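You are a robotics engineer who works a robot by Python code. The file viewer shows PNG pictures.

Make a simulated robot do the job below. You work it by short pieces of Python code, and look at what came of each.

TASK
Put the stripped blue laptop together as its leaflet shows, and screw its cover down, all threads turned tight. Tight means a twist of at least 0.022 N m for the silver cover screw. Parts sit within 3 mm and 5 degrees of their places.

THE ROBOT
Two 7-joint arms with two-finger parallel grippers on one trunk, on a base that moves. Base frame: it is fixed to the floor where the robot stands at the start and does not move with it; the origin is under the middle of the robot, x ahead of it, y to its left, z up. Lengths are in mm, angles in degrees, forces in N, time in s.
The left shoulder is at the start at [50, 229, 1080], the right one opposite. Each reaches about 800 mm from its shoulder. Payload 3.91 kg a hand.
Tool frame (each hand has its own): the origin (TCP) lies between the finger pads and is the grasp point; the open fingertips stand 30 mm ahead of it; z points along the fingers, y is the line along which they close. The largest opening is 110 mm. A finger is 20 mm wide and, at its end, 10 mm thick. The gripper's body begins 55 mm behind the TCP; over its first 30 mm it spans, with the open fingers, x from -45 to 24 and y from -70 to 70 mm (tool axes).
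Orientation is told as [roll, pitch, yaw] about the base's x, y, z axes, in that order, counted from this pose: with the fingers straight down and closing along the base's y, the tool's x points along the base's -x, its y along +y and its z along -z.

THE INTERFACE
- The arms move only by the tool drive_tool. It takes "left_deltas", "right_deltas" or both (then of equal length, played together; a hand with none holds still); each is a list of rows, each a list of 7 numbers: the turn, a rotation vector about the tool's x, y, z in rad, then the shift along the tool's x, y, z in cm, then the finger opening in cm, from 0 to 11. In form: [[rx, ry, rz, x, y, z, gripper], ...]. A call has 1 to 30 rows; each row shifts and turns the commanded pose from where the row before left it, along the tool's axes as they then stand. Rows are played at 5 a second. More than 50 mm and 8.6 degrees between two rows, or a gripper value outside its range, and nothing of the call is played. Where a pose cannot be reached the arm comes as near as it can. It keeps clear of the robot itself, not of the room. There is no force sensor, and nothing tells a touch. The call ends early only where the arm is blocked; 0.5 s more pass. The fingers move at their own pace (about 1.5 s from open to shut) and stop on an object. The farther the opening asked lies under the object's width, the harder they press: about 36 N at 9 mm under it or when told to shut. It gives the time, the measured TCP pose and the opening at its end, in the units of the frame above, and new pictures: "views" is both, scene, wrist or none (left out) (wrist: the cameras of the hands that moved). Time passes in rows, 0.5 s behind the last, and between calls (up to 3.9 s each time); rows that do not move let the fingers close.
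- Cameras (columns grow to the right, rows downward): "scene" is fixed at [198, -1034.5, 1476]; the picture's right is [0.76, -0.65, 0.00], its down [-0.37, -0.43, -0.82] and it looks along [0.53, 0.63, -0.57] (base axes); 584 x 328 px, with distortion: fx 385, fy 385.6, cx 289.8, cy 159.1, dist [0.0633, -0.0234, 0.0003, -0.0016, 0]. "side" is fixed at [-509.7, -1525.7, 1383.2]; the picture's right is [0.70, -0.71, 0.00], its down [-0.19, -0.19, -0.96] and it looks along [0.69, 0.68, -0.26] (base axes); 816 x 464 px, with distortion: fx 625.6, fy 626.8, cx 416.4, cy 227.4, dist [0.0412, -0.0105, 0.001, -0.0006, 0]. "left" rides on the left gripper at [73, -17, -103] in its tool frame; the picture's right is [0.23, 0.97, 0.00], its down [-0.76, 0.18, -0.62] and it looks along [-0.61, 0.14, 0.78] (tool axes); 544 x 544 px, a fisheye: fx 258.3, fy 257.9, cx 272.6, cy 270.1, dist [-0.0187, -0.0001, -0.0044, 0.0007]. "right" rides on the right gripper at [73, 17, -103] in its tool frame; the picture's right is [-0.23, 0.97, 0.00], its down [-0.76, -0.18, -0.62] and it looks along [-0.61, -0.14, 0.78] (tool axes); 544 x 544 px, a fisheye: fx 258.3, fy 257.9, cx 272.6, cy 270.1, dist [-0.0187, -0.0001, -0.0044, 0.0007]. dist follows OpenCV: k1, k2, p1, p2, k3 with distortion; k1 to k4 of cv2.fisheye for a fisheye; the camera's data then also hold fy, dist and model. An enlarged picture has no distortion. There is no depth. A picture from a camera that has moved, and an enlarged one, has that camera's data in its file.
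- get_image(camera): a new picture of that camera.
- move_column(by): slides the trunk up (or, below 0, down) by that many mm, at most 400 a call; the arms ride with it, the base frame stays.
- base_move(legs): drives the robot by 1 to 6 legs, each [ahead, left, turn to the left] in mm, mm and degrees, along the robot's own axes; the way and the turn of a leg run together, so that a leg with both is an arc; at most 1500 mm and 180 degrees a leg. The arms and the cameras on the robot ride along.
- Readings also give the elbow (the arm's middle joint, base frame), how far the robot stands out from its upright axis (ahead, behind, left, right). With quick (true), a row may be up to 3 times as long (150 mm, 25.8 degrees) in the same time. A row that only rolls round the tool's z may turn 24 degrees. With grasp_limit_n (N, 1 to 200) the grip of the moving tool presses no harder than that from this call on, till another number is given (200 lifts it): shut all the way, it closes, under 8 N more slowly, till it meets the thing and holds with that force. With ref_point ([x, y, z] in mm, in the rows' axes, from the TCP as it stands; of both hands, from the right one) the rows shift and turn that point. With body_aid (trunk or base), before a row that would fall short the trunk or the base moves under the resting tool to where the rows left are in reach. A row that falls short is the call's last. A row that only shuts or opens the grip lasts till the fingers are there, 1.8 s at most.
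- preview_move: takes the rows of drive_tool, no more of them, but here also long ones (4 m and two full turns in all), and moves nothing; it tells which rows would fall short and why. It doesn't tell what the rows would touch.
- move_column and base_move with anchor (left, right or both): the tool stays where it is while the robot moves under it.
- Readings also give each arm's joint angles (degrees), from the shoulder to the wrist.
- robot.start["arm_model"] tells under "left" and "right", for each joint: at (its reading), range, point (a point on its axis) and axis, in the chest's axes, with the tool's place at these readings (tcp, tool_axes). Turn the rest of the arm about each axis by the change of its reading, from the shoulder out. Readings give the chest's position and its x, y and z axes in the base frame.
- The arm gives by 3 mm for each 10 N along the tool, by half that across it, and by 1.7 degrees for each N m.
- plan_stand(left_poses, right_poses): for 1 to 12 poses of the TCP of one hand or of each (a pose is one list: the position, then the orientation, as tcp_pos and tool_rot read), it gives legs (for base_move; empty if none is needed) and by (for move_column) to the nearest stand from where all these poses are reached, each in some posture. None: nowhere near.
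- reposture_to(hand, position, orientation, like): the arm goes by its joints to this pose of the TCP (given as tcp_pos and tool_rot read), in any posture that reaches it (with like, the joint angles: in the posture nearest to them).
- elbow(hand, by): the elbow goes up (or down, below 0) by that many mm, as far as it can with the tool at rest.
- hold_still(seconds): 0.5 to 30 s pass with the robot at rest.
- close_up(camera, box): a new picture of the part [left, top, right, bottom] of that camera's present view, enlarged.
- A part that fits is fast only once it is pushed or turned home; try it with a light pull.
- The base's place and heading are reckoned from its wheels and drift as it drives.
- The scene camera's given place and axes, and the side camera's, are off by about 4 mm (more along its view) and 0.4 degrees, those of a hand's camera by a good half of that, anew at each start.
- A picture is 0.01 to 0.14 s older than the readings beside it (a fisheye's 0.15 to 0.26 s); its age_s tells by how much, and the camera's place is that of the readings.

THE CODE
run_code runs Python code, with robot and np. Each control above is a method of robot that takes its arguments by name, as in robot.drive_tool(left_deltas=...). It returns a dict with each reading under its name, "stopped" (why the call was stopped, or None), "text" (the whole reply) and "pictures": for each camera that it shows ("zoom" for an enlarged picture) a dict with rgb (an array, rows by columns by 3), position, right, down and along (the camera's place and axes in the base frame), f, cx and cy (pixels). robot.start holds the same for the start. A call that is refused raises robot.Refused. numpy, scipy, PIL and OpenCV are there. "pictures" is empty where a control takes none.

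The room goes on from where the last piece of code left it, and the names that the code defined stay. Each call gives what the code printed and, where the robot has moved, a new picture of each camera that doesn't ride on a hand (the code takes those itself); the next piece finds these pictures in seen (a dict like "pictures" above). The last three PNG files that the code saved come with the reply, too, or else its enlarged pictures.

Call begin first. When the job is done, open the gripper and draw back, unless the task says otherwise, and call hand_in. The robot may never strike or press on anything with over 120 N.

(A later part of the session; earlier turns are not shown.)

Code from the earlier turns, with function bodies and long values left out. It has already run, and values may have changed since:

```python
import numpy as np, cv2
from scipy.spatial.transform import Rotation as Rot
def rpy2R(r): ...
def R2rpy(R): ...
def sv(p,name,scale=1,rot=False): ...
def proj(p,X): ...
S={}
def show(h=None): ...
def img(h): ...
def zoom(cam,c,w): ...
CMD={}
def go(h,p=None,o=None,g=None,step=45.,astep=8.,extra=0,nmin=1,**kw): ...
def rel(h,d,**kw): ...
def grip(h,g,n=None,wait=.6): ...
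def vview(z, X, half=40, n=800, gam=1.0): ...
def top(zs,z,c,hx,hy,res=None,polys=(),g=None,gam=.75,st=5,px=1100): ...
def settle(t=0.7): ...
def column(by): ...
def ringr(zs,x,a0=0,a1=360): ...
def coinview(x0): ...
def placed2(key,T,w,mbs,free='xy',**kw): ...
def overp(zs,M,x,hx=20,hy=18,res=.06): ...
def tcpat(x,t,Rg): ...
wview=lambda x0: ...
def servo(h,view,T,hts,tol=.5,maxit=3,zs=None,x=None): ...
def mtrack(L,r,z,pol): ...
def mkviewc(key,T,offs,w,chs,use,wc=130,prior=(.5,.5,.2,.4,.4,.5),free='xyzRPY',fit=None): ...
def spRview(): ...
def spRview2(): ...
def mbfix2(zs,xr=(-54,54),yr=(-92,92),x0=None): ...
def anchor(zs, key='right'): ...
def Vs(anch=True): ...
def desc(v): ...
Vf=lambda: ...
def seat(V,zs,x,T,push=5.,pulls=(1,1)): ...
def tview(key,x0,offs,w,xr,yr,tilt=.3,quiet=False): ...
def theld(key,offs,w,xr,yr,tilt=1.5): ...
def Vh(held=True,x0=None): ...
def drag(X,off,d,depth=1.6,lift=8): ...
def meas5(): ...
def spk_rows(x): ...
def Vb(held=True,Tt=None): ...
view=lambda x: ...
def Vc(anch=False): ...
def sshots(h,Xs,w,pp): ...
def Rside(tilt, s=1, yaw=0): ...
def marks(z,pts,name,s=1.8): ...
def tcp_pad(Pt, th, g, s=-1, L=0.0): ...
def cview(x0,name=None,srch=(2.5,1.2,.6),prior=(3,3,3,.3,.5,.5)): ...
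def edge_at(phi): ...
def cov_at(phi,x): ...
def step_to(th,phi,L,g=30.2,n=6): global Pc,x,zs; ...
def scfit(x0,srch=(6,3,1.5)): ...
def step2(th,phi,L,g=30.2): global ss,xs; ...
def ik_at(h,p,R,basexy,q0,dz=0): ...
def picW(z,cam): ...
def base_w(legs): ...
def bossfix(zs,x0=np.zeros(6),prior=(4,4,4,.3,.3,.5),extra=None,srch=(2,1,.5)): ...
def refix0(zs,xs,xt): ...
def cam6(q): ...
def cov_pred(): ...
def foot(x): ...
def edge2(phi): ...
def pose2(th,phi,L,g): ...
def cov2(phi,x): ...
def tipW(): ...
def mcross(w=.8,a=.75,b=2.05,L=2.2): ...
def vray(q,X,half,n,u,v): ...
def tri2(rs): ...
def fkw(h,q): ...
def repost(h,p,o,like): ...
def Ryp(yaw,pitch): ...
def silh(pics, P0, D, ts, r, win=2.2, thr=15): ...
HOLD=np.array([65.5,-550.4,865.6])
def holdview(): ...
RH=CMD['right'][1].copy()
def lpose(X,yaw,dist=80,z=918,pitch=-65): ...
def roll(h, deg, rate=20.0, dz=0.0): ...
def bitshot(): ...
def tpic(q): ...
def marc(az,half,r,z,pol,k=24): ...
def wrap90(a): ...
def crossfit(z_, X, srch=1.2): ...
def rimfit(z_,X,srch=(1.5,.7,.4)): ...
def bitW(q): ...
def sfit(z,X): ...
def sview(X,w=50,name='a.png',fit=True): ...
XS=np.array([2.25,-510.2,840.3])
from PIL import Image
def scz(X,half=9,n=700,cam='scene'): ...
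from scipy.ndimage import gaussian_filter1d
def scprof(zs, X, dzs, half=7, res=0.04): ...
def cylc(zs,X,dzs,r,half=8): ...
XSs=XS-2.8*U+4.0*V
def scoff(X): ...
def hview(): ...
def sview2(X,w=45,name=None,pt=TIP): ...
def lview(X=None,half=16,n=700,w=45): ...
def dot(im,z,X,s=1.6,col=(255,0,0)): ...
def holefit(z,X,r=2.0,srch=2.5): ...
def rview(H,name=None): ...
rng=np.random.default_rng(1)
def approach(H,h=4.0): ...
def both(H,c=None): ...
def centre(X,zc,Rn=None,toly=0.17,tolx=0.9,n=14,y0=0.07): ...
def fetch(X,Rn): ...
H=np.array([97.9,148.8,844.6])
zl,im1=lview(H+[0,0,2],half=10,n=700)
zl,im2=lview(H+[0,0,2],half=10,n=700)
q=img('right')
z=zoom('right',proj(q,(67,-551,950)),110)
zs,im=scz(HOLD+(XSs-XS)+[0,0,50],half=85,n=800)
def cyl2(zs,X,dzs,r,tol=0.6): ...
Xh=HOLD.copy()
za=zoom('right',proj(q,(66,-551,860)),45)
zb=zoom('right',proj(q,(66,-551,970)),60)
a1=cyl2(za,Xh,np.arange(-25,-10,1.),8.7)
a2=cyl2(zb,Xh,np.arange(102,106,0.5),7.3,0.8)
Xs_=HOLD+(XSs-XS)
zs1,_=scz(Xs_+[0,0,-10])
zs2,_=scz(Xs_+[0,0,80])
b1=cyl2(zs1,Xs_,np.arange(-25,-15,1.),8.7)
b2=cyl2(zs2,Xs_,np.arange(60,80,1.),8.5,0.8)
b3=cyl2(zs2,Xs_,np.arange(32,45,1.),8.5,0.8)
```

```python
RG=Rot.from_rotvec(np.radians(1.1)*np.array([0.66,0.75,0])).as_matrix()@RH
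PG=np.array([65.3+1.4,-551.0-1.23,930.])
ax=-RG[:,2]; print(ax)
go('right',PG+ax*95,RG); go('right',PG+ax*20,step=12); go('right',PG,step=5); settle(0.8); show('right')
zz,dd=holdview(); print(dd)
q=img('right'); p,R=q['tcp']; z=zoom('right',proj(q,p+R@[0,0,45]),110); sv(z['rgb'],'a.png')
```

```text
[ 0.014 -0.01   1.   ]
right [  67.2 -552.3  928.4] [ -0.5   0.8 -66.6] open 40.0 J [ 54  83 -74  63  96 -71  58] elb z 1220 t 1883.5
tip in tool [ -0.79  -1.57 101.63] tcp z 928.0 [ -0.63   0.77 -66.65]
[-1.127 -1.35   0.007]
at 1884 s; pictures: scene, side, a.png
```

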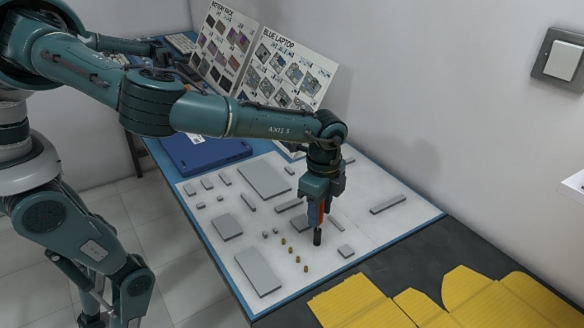

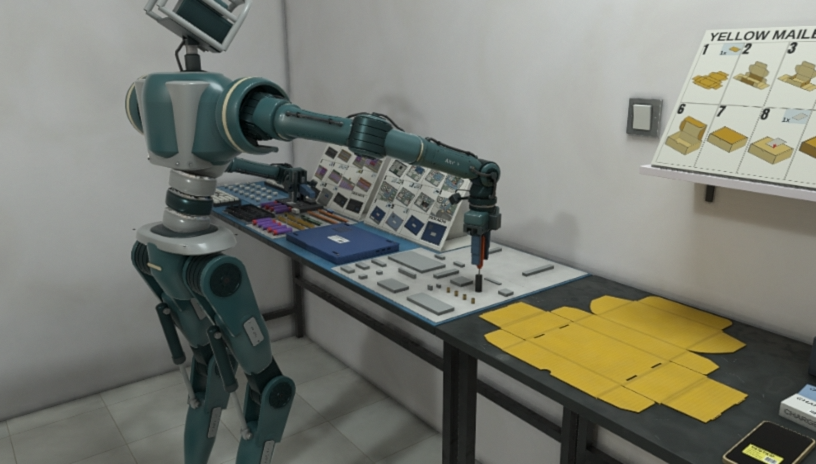

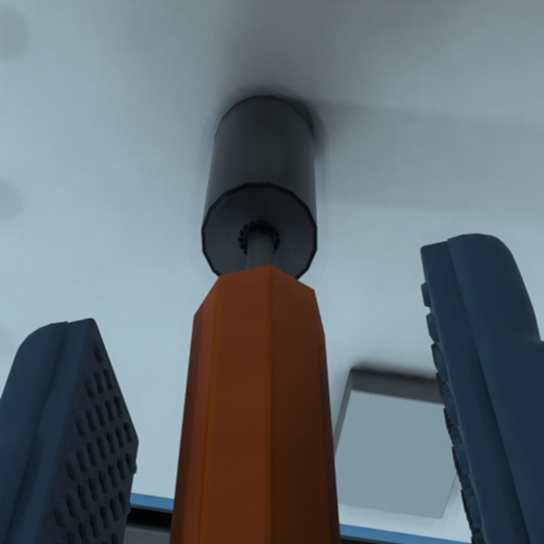

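```python
rel('right',(-1.15,-0.95,0.5)); settle(0.8)
zz,dd=holdview(); print(dd)
q=img('right'); p,R=q['tcp']; z=zoom('right',proj(q,p+R@[0,0,58]),45)
im=cv2.resize(np.clip((z['rgb']/255.)**0.6*255,0,255).astype(np.uint8),None,fx=1.6,fy=1.6)
for t in (50,55,60,62): 
    for s in (-2,0,2): dot(im,z,p+R@np.array([-0.23*s,0.97*s,t]))
Image.fromarray(im).save('a.png')
zs,im=scz(HOLD+(XSs-XS)+[0,0,30],half=50,n=800); sv(im,'c.png')
```

```text
tip in tool [ -0.23  -0.53 102.57] tcp z 929.6 [ -0.51   0.8  -66.73]
[-0.398 -0.42   0.002]
at 1885 s; pictures: scene, side, a.png, c.png
```

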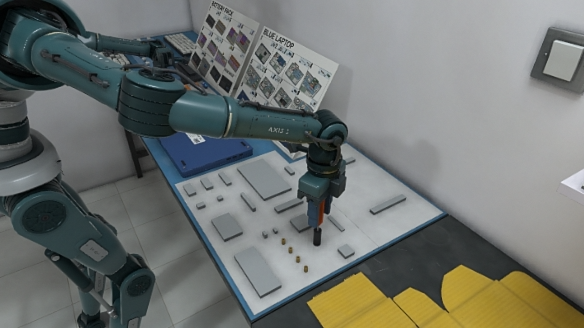

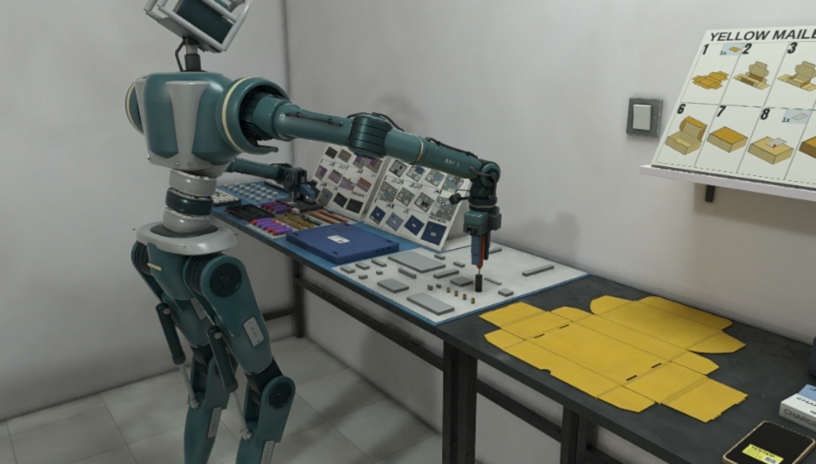

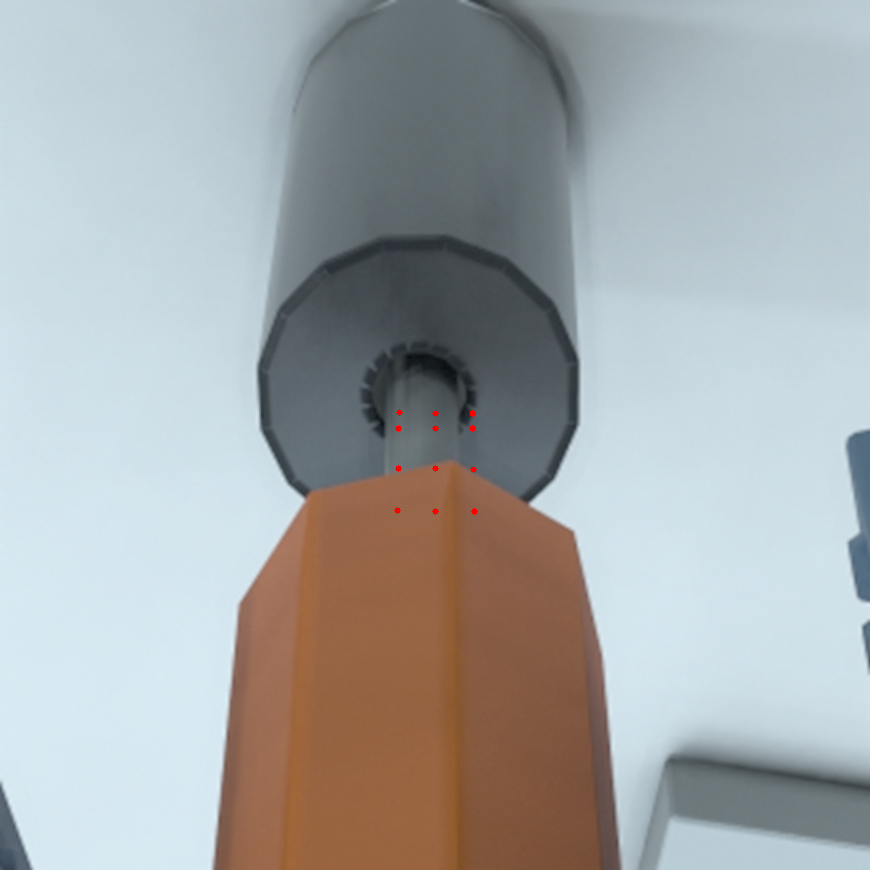

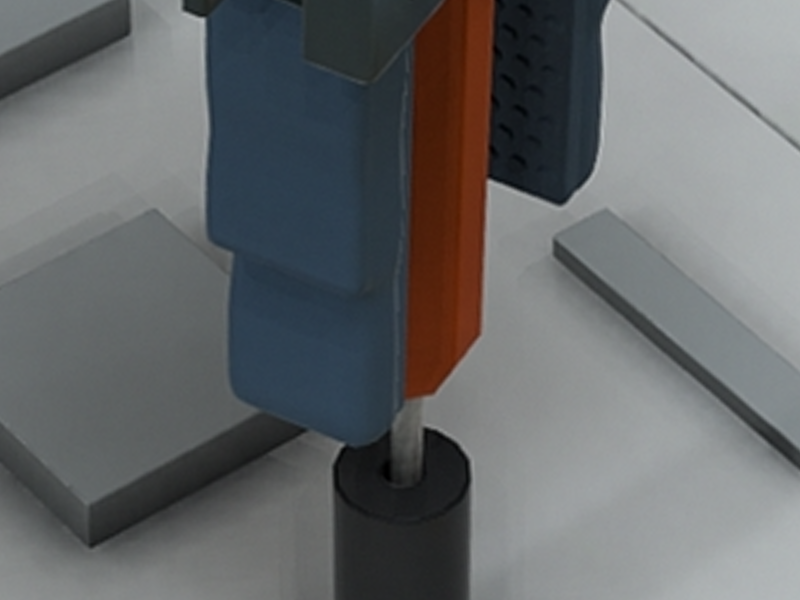

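```python
rel('right',(-0.45,-0.2,0)); settle(0.7)
zz,dd=holdview()
grip('right',21,15,wait=0.6); grip('right',0,15,wait=1.2); show('right')
zz,dd=holdview()
PH2,RH2=CMD['right'][0].copy(),CMD['right'][1].copy()
go('right',PH2+ax*45,step=4); go('right',PH2+ax*75,step=10); settle(0.6); show('right')
go('right',CMD['right'][0],rpy2R([0,0,-66.7])); settle(0.5)
q=img('right'); p,R=q['tcp']; z=zoom('right',proj(q,p+R@[0,0,80]),60); sv(z['rgb'],'a.png'); print(PH2,R2rpy(RH2))
```

```text
tip in tool [ -0.92   1.08 102.26] tcp z 928.9 [ -0.5    0.83 -66.79]
right [  66.2 -551.1  929.2] [ -0.4   0.8 -66.6] open 16.2 J [ 53  84 -74  64  96 -71  58] elb z 1219 t 1889.9
tip in tool [ -0.98   0.44 102.25] tcp z 928.9 [ -0.42   0.82 -66.78]
right [  66.8 -553.5 1004.3] [ -0.4   0.8 -66.6] open 16.2 J [ 59  88 -68  68  93 -82  60] elb z 1238 t 1894.9
[  65.1  -553.38  930.5 ] [ -0.509   0.84  -66.751]
at 1896 s; pictures: scene, side, a.png
```

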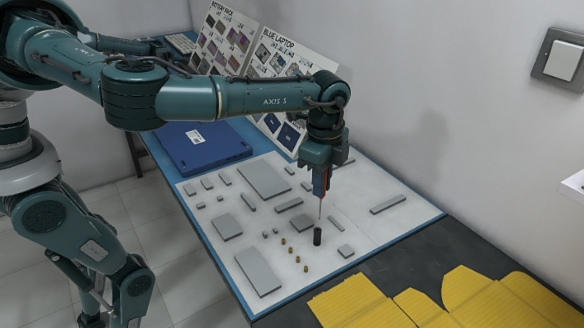

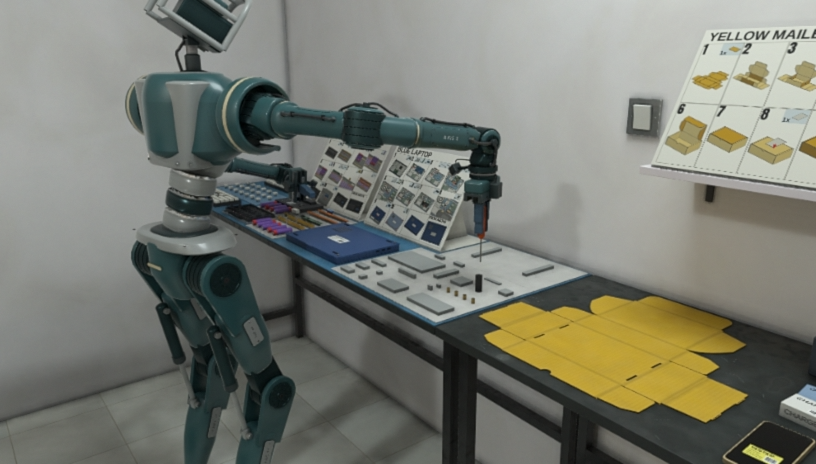

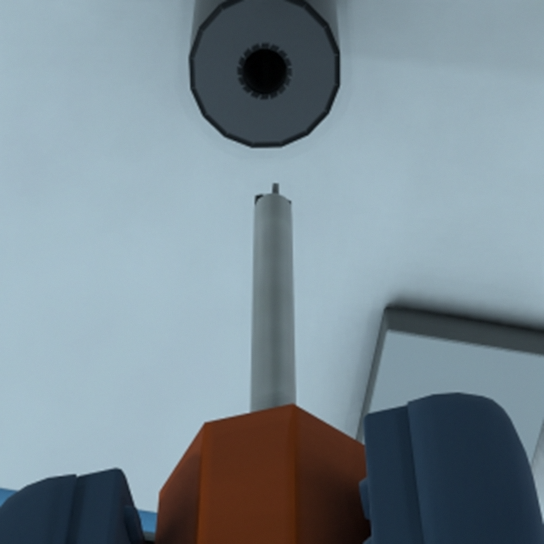

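```python
go('right',(60,-500,1030),step=15); go('right',(50,-300,1045),rpy2R([0,0,0]),step=25); go('right',(H[0],H[1],1020),step=25); settle(0.8); show('right')
def lat(z,X,dzs,r,tol=0.4):
    c,w,U=cyl2(z,X,dzs,r,tol); return c,w
res=[]
for k in range(3):
    ql=img('left'); p,R=CMD['right']; X=p.copy()
    zf=zoom('left',proj(ql,X+[0,0,-10]),70); zs_=zoom('left',proj(ql,X+[0,0,-85]),70)
    if k%2==0: f1=lat(zf,X,np.arange(-22,-14,1.),11.1,0.6); f2=lat(zf,X,np.arange(5,12,1.),11.1,1.5)
    else: f1=f2=(0,0)
    h=lat(zf,X,np.arange(-40,-36,0.5),8.3,0.8)
    s1=lat(zs_,X,np.arange(-66,-60,0.5),2); s2=lat(zs_,X,np.arange(-98,-92,0.5),2)
    print(k*90,'fing',np.round(f1,2),np.round(f2,2),'handle',np.round(h,2),'shaft',np.round(s1,2),np.round(s2,2))
    if k==0: sv(np.hstack([np.array(vview(zf,X+[0,0,-15],40,600)),np.array(vview(zs_,X+[0,0,-85],40,600))]),'a.png')
    if k<2: roll('right',90,rate=15); settle(0.8)
```

```text
right [  96.5  149.4 1021.4] [ 0.3 -0.2  0.3] open 16.2 J [ 77   1 -73  59  70 -97  68] elb z 1180 t 1906.2
0 fing [ 1.38 23.28] [ 1.48 23.8 ] handle [ 0.7 16.4] shaft [0.66 3.96] [0.58 3.96]
90 fing [0 0] [0 0] handle [ 1.24 15.  ] shaft [1.12 4.  ] [1.06 3.96]
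180 fing [ 2.26 23.28] [ 2.34 23.76] handle [ 2.48 15.24] shaft [2.36 3.92] [2.26 3.96]
at 1911 s; pictures: scene, side, a.png
```

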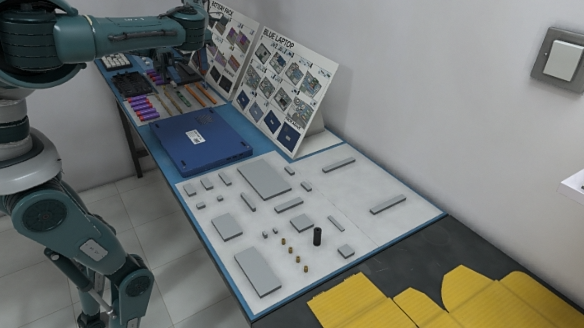

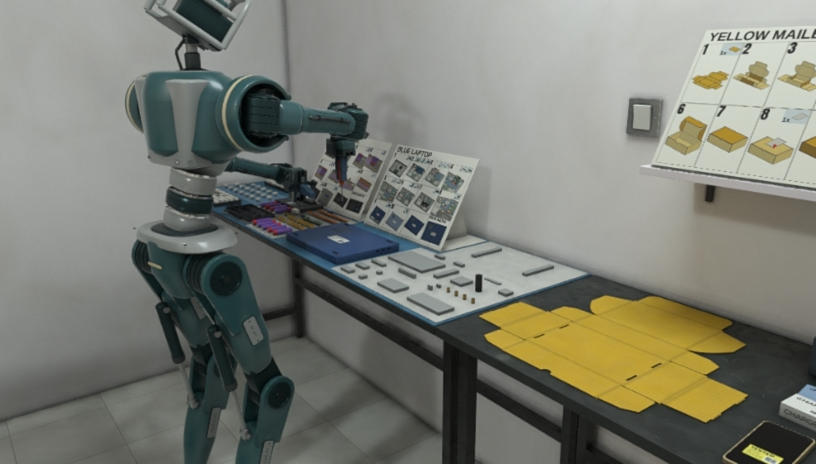

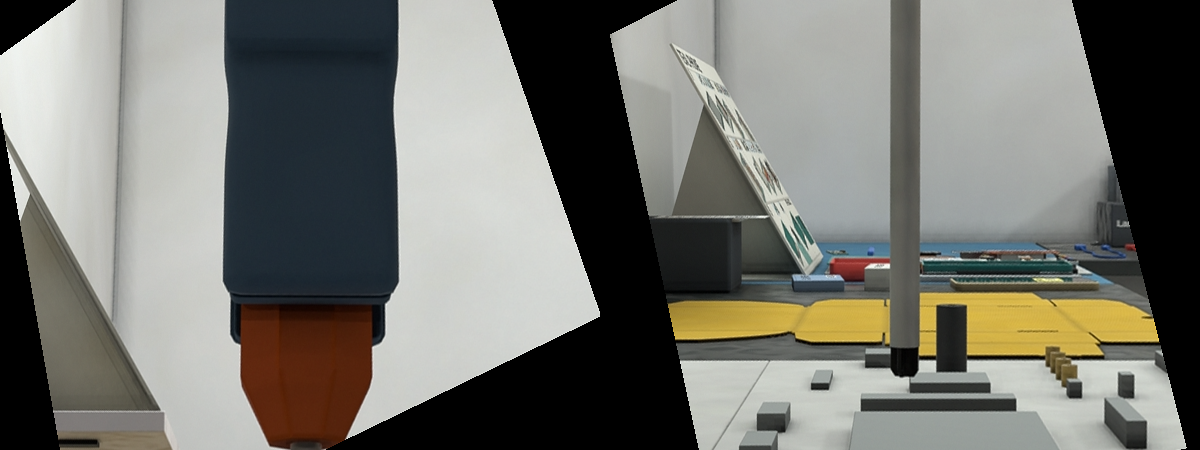

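```python
print([ (j['range']) for j in robot.start['arm_model']['right']['joints']] if isinstance(robot.start['arm_model']['right'],dict) and 'joints' in robot.start['arm_model']['right'] else robot.start['arm_model']['right'])
BIT=np.array([-0.4,0,105.])
go('right',(98.3,147.5,966),step=12); settle(0.8); show('right')
HT=np.array([97.5,150.3,849.15])
def cfit(z,X):
    c=crossfit(z,X)
    for i in range(2): c=crossfit(z,np.r_[c[:2],X[2]])
    return c
q=img('right'); z=zoom('right',proj(q,HT),45); c=cfit(z,HT); print(c,bitW(z))
sv(top([z],HT[2],HT[:2],8,8,px=640,st=1),'a.png')
zl,im=lview(H+[0,0,7],half=14,n=800); Image.fromarray(im).save('c.png')
```

```text
{'at': [3.12, 121.29, 7.39, 103.46, 122.89, -92.21, 15.31], 'range': [[-66.0, 170.0], [-23.0, 147.0], [-147.0, 147.0], [2.0, 144.0], [-164.0, 164.0], [-115.0, 115.0], [-172.0, 172.0]], 'point': [[50.0, -164.6, 0.0], [50.0, -229.0, 0.0], [47.4, -308.5, 48.2], [60.9, -492.6, 164.0], [157.5, -483.6, 178.6], [354.1, -429.7, 186.4], [354.1, -429.7, 131.4]], 'axis': [[0.0, -1.0, 0.0], [-0.9985, 0.0, -0.0544], [-0.0282, -0.8545, 0.5186], [-0.1745, 0.5151, 0.8392], [0.9638, 0.2638, 0.0385], [0.264, -0.9645, -0.0001], [-0.0001, 0.0001, -1.0]], 'slides': [False, False, False, False, False, False, False], 'tcp': [354.1, -429.7, -3.6], 'tool_axes': [[-1.0, 0.0, 0.0001], [0.0, 1.0, 0.0001], [-0.0001, 0.0001, -1.0]]}
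right [ 96.4 149.2 967.7] [   0.1    0.  -180. ] open 16.2 J [  77    1  -85   56   77  -87 -112] elb z 1182 t 1913.6
[ 97.721 148.856 849.15    0.      0.    -45.726] [ 95.859 149.441 865.032]
at 1914 s; pictures: scene, side, a.png, c.png
```

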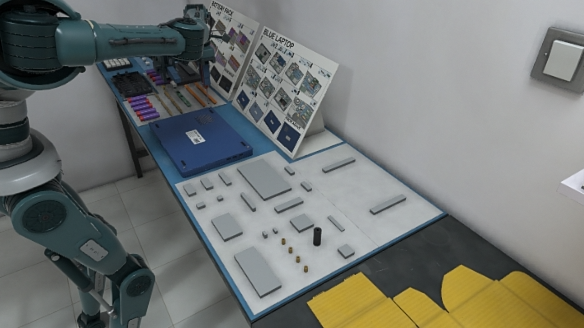

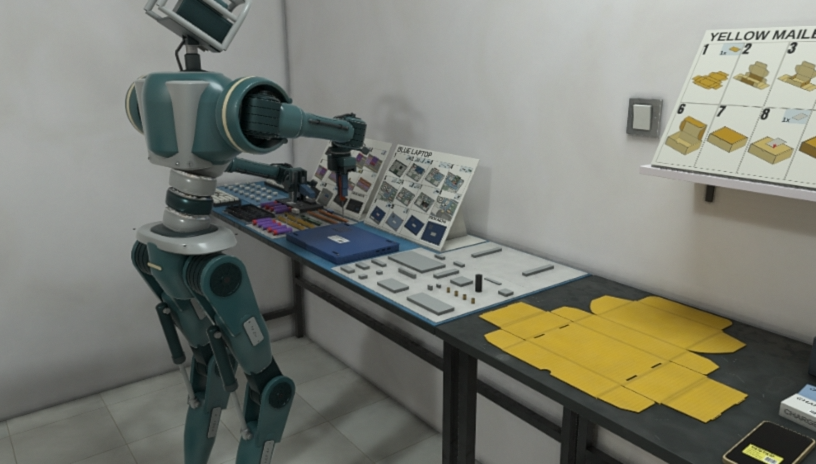

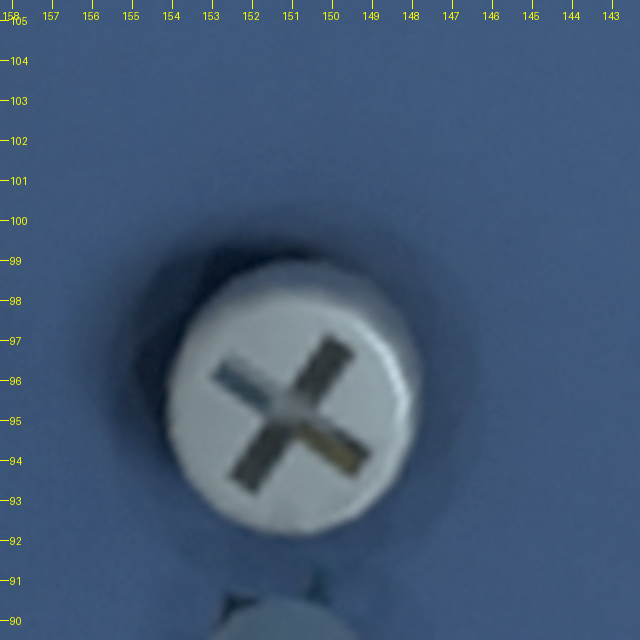

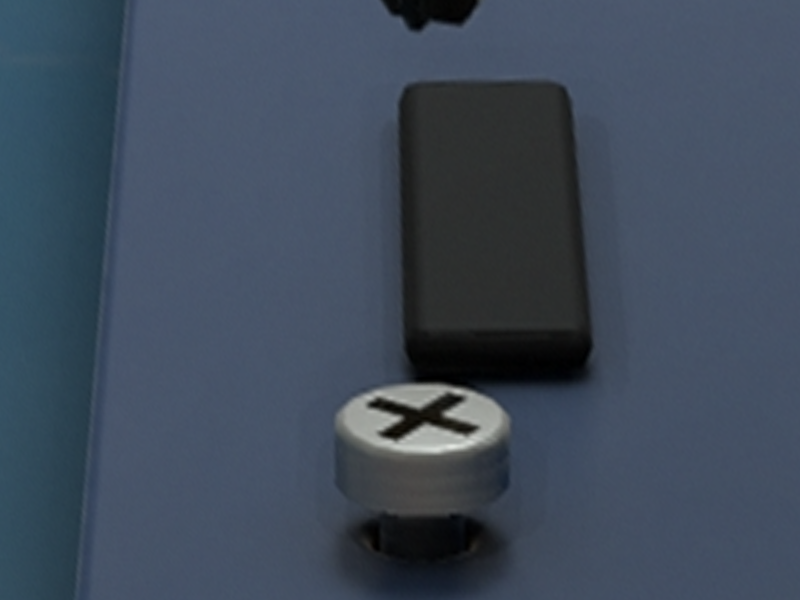

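```python
def rect(z,X,h,res=0.05):
    a=np.arange(-h,h,res); A,B=np.meshgrid(a,a,indexing='ij')
    P=np.stack([X[0]+A,X[1]+B,np.full_like(A,X[2])],-1).reshape(-1,3)
    uv=proj(z,P).reshape(A.shape+(2,)).astype(np.float32)
    return a,cv2.remap(z['rgb'].astype(np.float32),uv[...,0],uv[...,1],cv2.INTER_LINEAR)
def cfit(z,X,srch=4):
    res=0.06; a,I=rect(z,X,srch+3.7,res); G=np.ascontiguousarray(I[...,0]*0.7+I[...,1]*0.3)
    t=np.arange(-3.6,3.6+res/2,res); TA,TB=np.meshgrid(t,t,indexing='ij'); rr=np.hypot(TA,TB)
    best=None
    def tm(an):
        c,s=np.cos(np.radians(an)),np.sin(np.radians(an)); u=c*TA+s*TB; v=-s*TA+c*TB
        cr=((abs(u)<2.2)&(abs(v)<0.4))|((abs(v)<2.2)&(abs(u)<0.4)); cr&=rr>0.6
        face=(rr<2.6)&~cr&(rr>0.6); ring=(rr>3.1)&(rr<3.6)
        T=face/face.sum()*1.3-cr/cr.sum()-0.3*ring/ring.sum()
        M=cv2.matchTemplate(G,cv2.GaussianBlur(T.astype(np.float32),(0,0),1.2),cv2.TM_CCORR); _,mx,_,loc=cv2.minMaxLoc(M)
        return mx,an,loc
    best=max(tm(an) for an in np.arange(-45,45,5.)); best=max(tm(an) for an in best[1]+np.arange(-4,4.1,0.5))
    mx,an,loc=best
    return np.array([X[0]+a[loc[1]]-t[0],X[1]+a[loc[0]]-t[0],X[2]]),an,mx
c,an,mx=cfit(z,HT); print(c,an,mx)
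def yawR(): return R2rpy(CMD['right'][1])[2]
roll('right',an+22.5+180-180,rate=15); d=c-bitW(z)
rel('right',(d[0],d[1],-8.5),step=3); settle(0.8); show('right')
def cyl3(z,X,dzs,r,tol=0.15,srch=3):
    s,p,U=scprof(z,X,dzs,r+srch)
    g=np.linalg.norm(gaussian_filter1d(p,3,axis=0,order=1),axis=1); best=None
    for k in range(int(2*(r-tol)/0.04),int(2*(r+tol)/0.04)+1):
        v=np.sqrt(g[:-k]*g[k:]); i=np.argmax(v)
        if best is None or v[i]>best[0]: best=(v[i],(s[i]+s[i+k])/2,k*0.04)
    return best[1],best[2],U,best[0]
def two(HT,names=('a.png','c.png'),verbose=True):
    q=img('right'); z=zoom('right',proj(q,HT),45); b=bitW(z)
    ql=img('left'); zl=zoom('left',proj(ql,HT+[0,0,2]),45)
    Xr=np.r_[b[:2],HT[2]]
    h1=cyl3(z,Xr,np.arange(-0.9,0.3,0.2),2.97); s1=cyl3(z,Xr,b[2]-HT[2]+np.arange(8,14,0.5),2.0)
    h2=cyl3(zl,HT,np.arange(-1.6,-0.2,0.2),2.97); s2=cyl3(zl,HT,np.arange(10,15,0.5),2.0)
    d=np.linalg.solve(np.array([h1[2][:2],h2[2][:2]]),[h1[0]-s1[0],h2[0]-s2[0]])
    if verbose: print('  R head %.2f(w%.2f) shaft %.2f(w%.2f) | L head %.2f(w%.2f) shaft %.2f(w%.2f) | screw-bit'%(h1[0],h1[1],s1[0],s1[1],h2[0],h2[1],s2[0],s2[1]),d.round(2),'cmd',CMD['right'][0].round(2))
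    if names:
        sv(top([z],HT[2],Xr[:2],7,7,px=560,st=1),names[0]); sv(vview(zl,HT+[0,0,1],10,700),names[1])
    return d,z,zl
d,z,zl=two(HT)
```

```text
[ 95.14 151.   849.15] -34.5 79.63227844238281
right [ 95.  149.4 959.4] [  0.    0.1 168.3] open 16.2 J [  76    1  -85   55   76  -86 -100] elb z 1175 t 1916.0
  R head 0.43(w6.08) shaft 0.08(w4.00) | L head 0.41(w5.64) shaft 1.42(w3.80) | screw-bit [ 1.01 -0.07] cmd [ 97.58 149.06 957.5 ]
at 1916 s; pictures: scene, side, a.png, c.png
```

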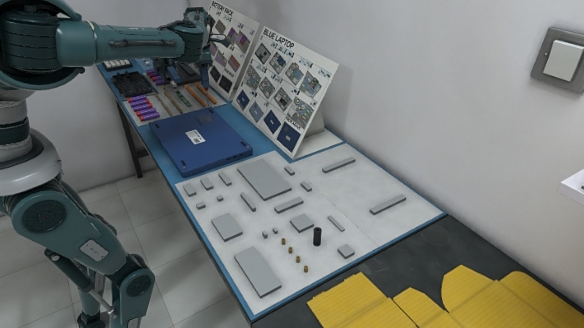

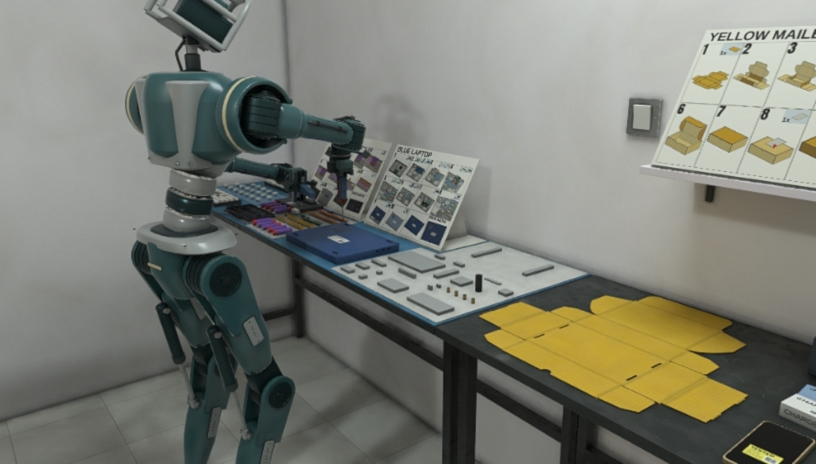

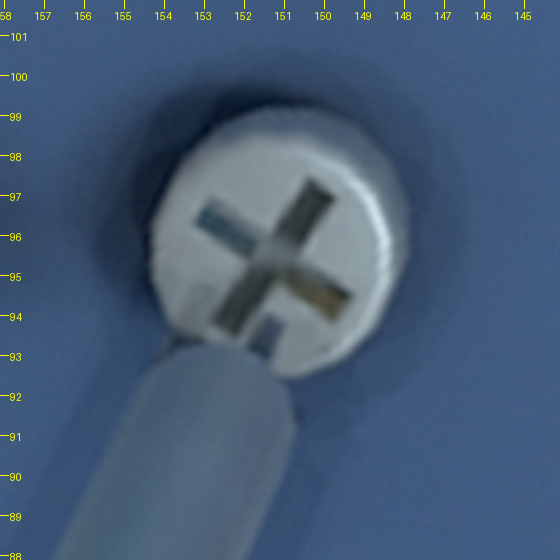

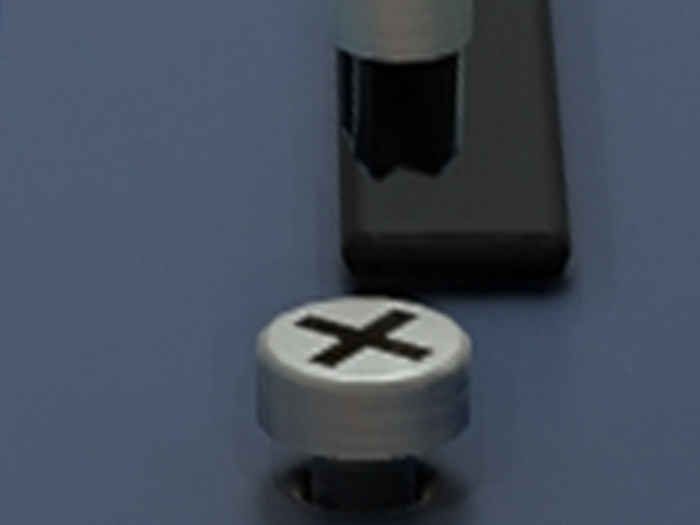

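```python
def align(HT,tol=0.3,n=8,zc=None):
    Rn=CMD['right'][1].copy(); zc=CMD['right'][0][2] if zc is None else zc
    for i in range(n):
        d,z,zl=two(HT,names=None)
        if np.hypot(*d)<tol: return True,d
        s=np.clip((0.8 if np.hypot(*d)>0.9 else 0.5)*d,-1.5,1.5)
        p=CMD['right'][0]+np.r_[s,0]; p[2]=zc+rng.uniform(-0.25,0.25)
        go('right',p); settle(0.7)
    return False,d
rel('right',(0.9,-0.07,-4.4),step=2); settle(0.8)
print(align(HT)); d,z,zl=two(HT)
```

```text
R head 0.37(w6.04) shaft 0.06(w3.96) | L head 0.41(w5.64) shaft 0.54(w3.96) | screw-bit [0.13 0.28] cmd [ 98.48 148.99 953.1 ]
  R head 0.37(w5.96) shaft 0.06(w3.96) | L head 0.41(w5.64) shaft 0.48(w3.92) | screw-bit [0.07 0.31] cmd [ 98.55 149.13 953.11]
  R head 0.19(w6.08) shaft 0.04(w4.00) | L head 0.41(w5.64) shaft 1.38(w3.96) | screw-bit [ 0.97 -0.28] cmd [ 98.58 149.28 953.08]
  R head 0.31(w6.00) shaft 0.08(w4.00) | L head 0.37(w5.64) shaft 0.46(w3.96) | screw-bit [0.09 0.21] cmd [ 99.36 149.06 952.88]
(True, array([0.092, 0.211]))
  R head 0.31(w6.00) shaft 0.08(w4.00) | L head 0.37(w5.64) shaft 0.46(w3.96) | screw-bit [0.09 0.21] cmd [ 99.36 149.06 952.88]
at 1921 s; pictures: scene, side, a.png, c.png
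```

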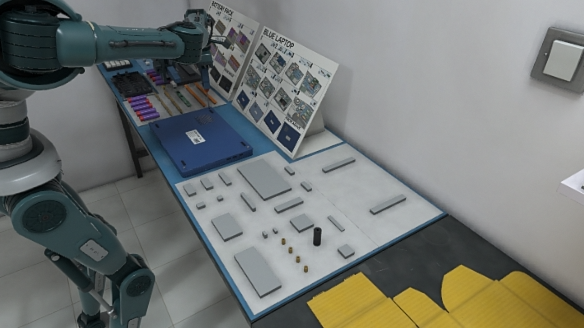

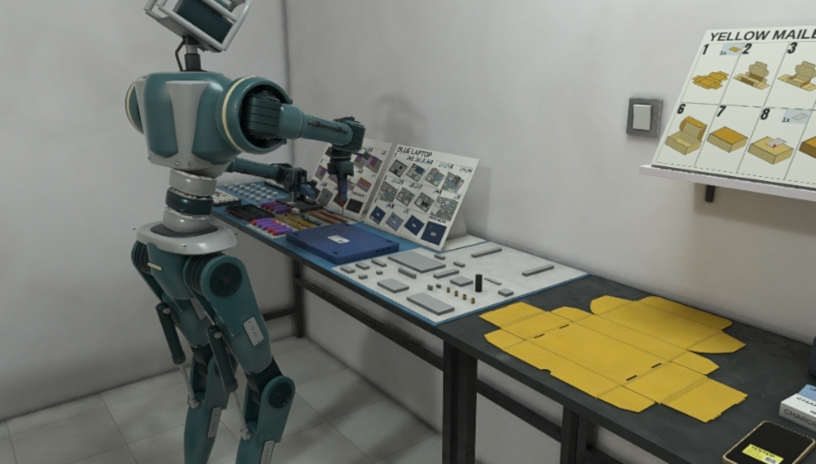

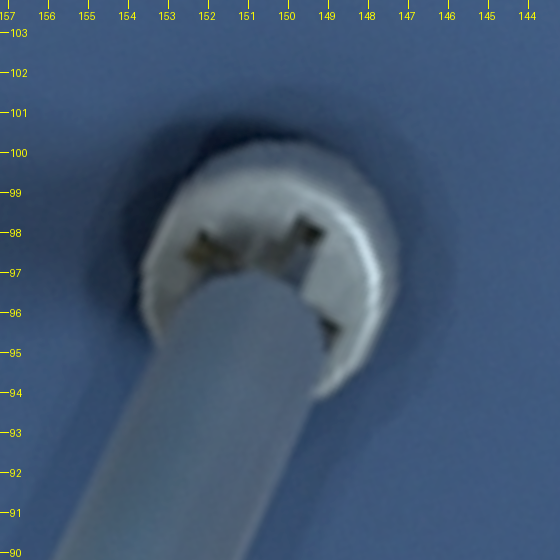

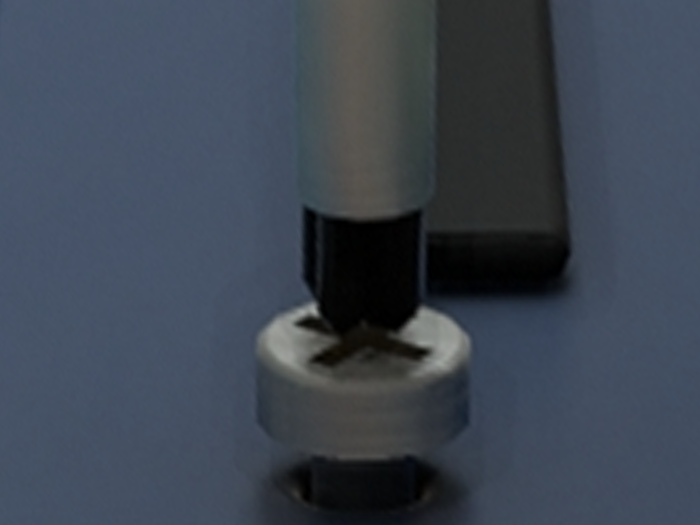

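```python
def vprof(zl,HT,s0,z0=-7,z1=12,hw=0.5):
    a=np.array(HT)-zl['position']; a[2]=0; a/=np.linalg.norm(a); U=np.cross(a,[0,0,1.])
    t=np.arange(z0,z1,0.02); out=[]
    for s in s0+np.linspace(-hw,hw,5):
        uv=proj(zl,np.array(HT)+s*U+t[:,None]*[0,0,1]).astype(np.float32)
        out.append(cv2.remap(zl['rgb'].astype(np.float32),uv[None,:,0],uv[None,:,1],cv2.INTER_CUBIC)[0])
    return t,np.mean(out,0)
def heights(zl,HT,plot=False):
    sh=cyl3(zl,HT,np.arange(10,15,0.5),2.0)[0]; hd=cyl3(zl,HT,np.arange(-3.0,-1.2,0.2),2.97)[0]
    t,p=vprof(zl,HT,sh); L=np.log(p[:,:2].mean(1).clip(0)+8); g=gaussian_filter1d(L,5,order=1)
    # shoulder: highest strong dark->bright step
    idx=[i for i in range(1,len(t)-1) if g[i]>g[i-1] and g[i]>=g[i+1] and g[i]>0.35*g.max() and g[i]>0.02]
    return [round(t[i],2) for i in idx],round(sh,2),round(hd,2)
print(heights(zl,HT))
rel('right',(0,0.1,-3.2),step=0.6); settle(0.7)
d,z,zl=two(HT); print(heights(zl,HT))
```

```text
([np.float64(-5.26), np.float64(2.3)], np.float64(0.46), np.float64(0.33))
  R head -0.59(w5.88) shaft 0.06(w3.96) | L head 0.41(w5.64) shaft -0.06(w3.88) | screw-bit [-0.47 -0.5 ] cmd [ 99.36 149.16 949.68]
([np.float64(-5.28), np.float64(1.34)], np.float64(-0.06), np.float64(0.37))
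at 1923 s; pictures: scene, side, a.png, c.png
```

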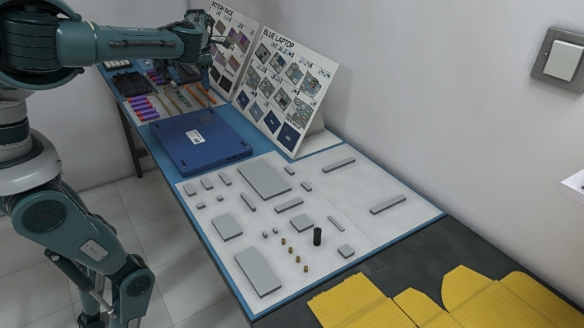

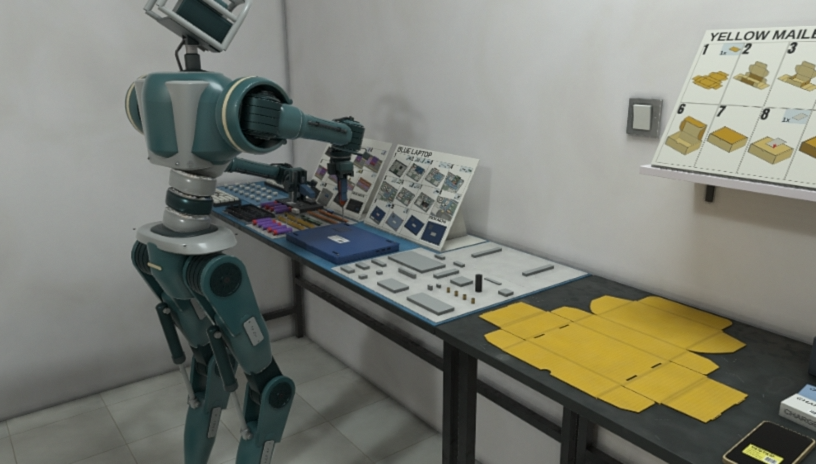

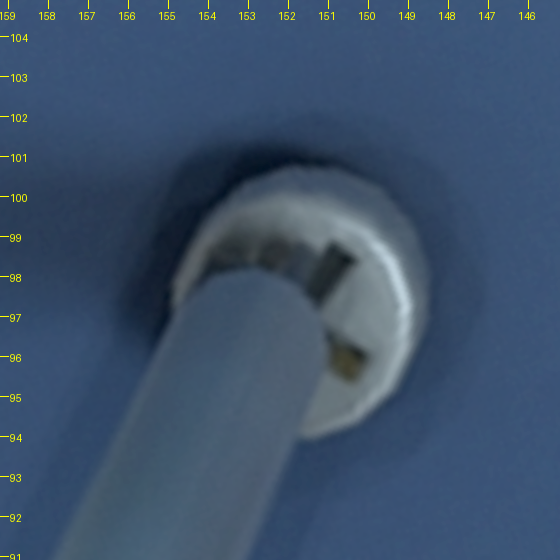

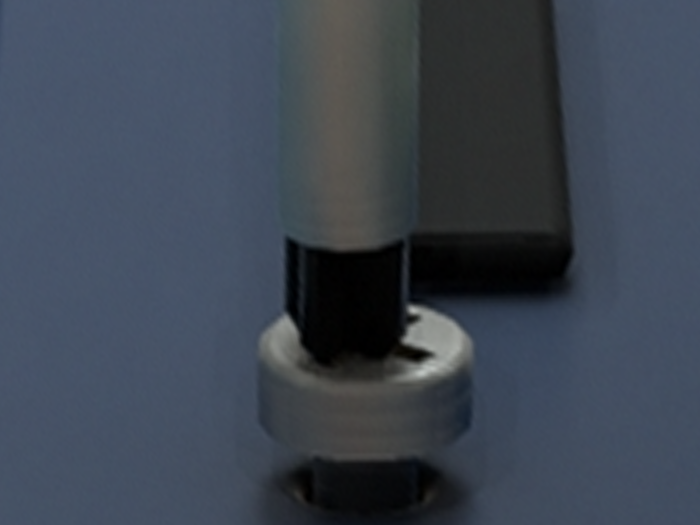

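```python
def depth(zl,HT):
    idx,sh,hd=heights(zl,HT)
    s=max(idx); le=[t for t in idx if t<s-4.2]
    le=max(le) if le else np.nan
    return 6.9-(s-le),le,s
def meas2(HT,names=None):
    d,z,zl=two(HT,names=names,verbose=False); dp,le,s=depth(zl,HT)
    dp+=0.45*d[1] if dp<0.9 else 0
    print('   off',d.round(2),'depth %.2f'%dp,'headedge %.2f'%le,'cmd',CMD['right'][0].round(2),'yaw %.1f'%yawR(),'open',S['right_opening'])
    return d,dp,le
def engage(HT,ztouch,n=10,names=('a.png','c.png')):
    go('right',np.r_[CMD['right'][0][:2],ztouch-0.9],step=0.7); settle(0.6)
    for i in range(n):
        d,dp,le=meas2(HT)
        if dp>0.55: return True
        s=np.clip(0.8*d,-0.8,0.8)+rng.uniform(-0.15,0.15,2)
        p=CMD['right'][0]+np.r_[s,0]; p[2]=ztouch-1.0+rng.uniform(-0.3,0.3)
        go('right',p,nmin=2); settle(0.6)
    return False
go('right',(98.95,148.9,951.4),step=1)
ok=engage(HT,952.2); print(ok)
if ok:
    go('right',np.r_[CMD['right'][0][:2],952.2-1.7-1.0],step=0.6); settle(0.6)
d,dp,le=meas2(HT,('a.png','c.png'))
```

```text
off [0.21 0.  ] depth 1.22 headedge -5.34 cmd [ 98.95 148.9  951.3 ] yaw 168.0 open 16.2
True
   off [0.07 0.07] depth 1.78 headedge -5.22 cmd [ 98.95 148.9  949.5 ] yaw 168.0 open 16.2
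at 1926 s; pictures: scene, side, a.png, c.png
```

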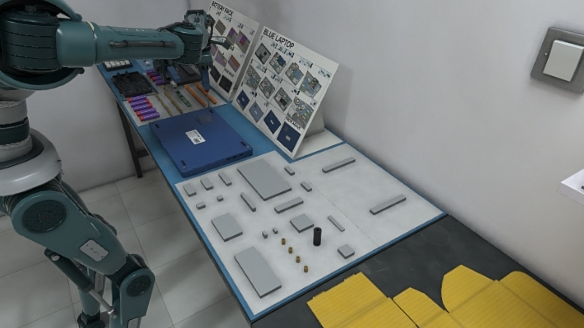

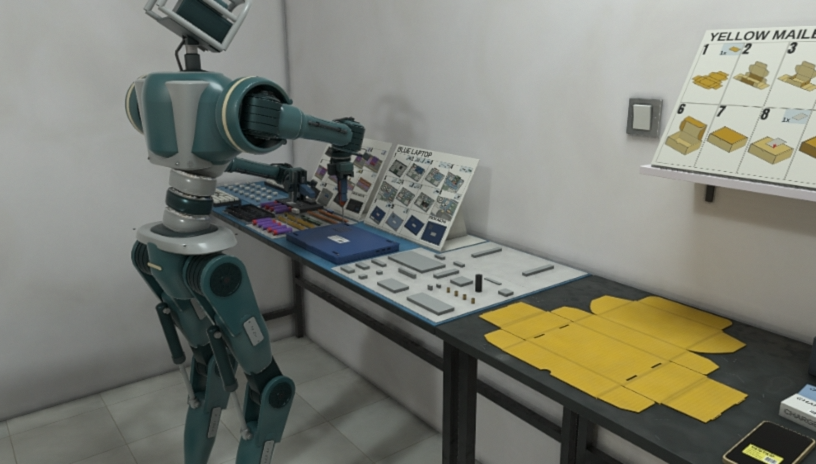

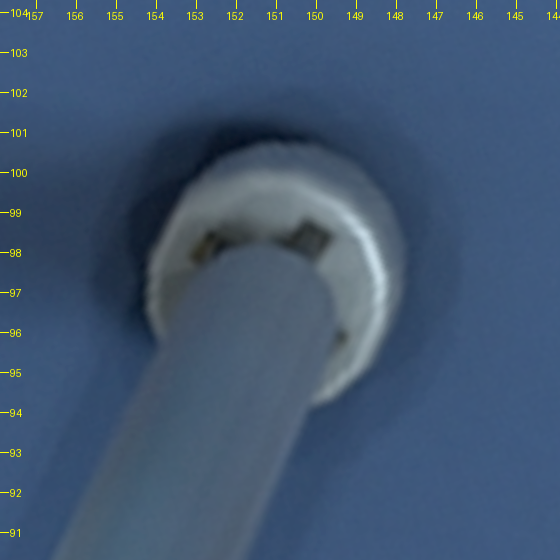

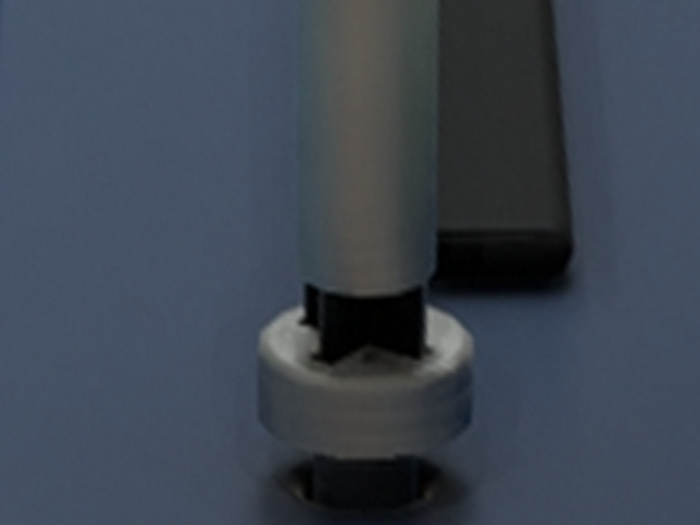

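```python
def turn(deg,dz=0,astep=8.0):
    n=max(1,int(np.ceil(abs(deg)/45.)))
    for i in range(n):
        p,R=CMD['right']; tip=p+R@BIT
        Rn=Rot.from_rotvec([0,0,np.radians(deg/n)]).as_matrix()@R
        go('right',tip+[0,0,dz/n]-Rn@BIT,Rn,astep=astep)
def lmeas(HT):
    ql=img('left'); zl=zoom('left',proj(ql,HT+[0,0,2]),45); dp,le,s=depth(zl,HT)
    print('   depth %.2f headedge %.2f shoulder %.2f'%(dp,le,s),'cmd z %.2f'%CMD['right'][0][2],'yaw %.1f'%yawR(),'j7',S['right_joint angles'][6],'open',S['right_opening'])
    return np.array(vview(zl,HT+[0,0,-1],8,460)),dp,le
ims=[]
for k in range(3):
    turn(-81.6,-0.12); settle(0.6); im,dp,le=lmeas(HT); ims.append(im)
    if le<-6.6 or dp<1.0: break
Image.fromarray(np.hstack(ims)).save('c.png')
```

```text
depth 1.88 headedge -5.36 shoulder -0.34 cmd z 949.38 yaw 86.4 j7 -19.5 open 16.2
   depth 1.80 headedge -5.48 shoulder -0.38 cmd z 949.26 yaw 4.8 j7 60.2 open 16.2
   depth 1.82 headedge -5.62 shoulder -0.54 cmd z 949.14 yaw -76.8 j7 140.4 open 16.2
at 1941 s; pictures: scene, side, c.png
```

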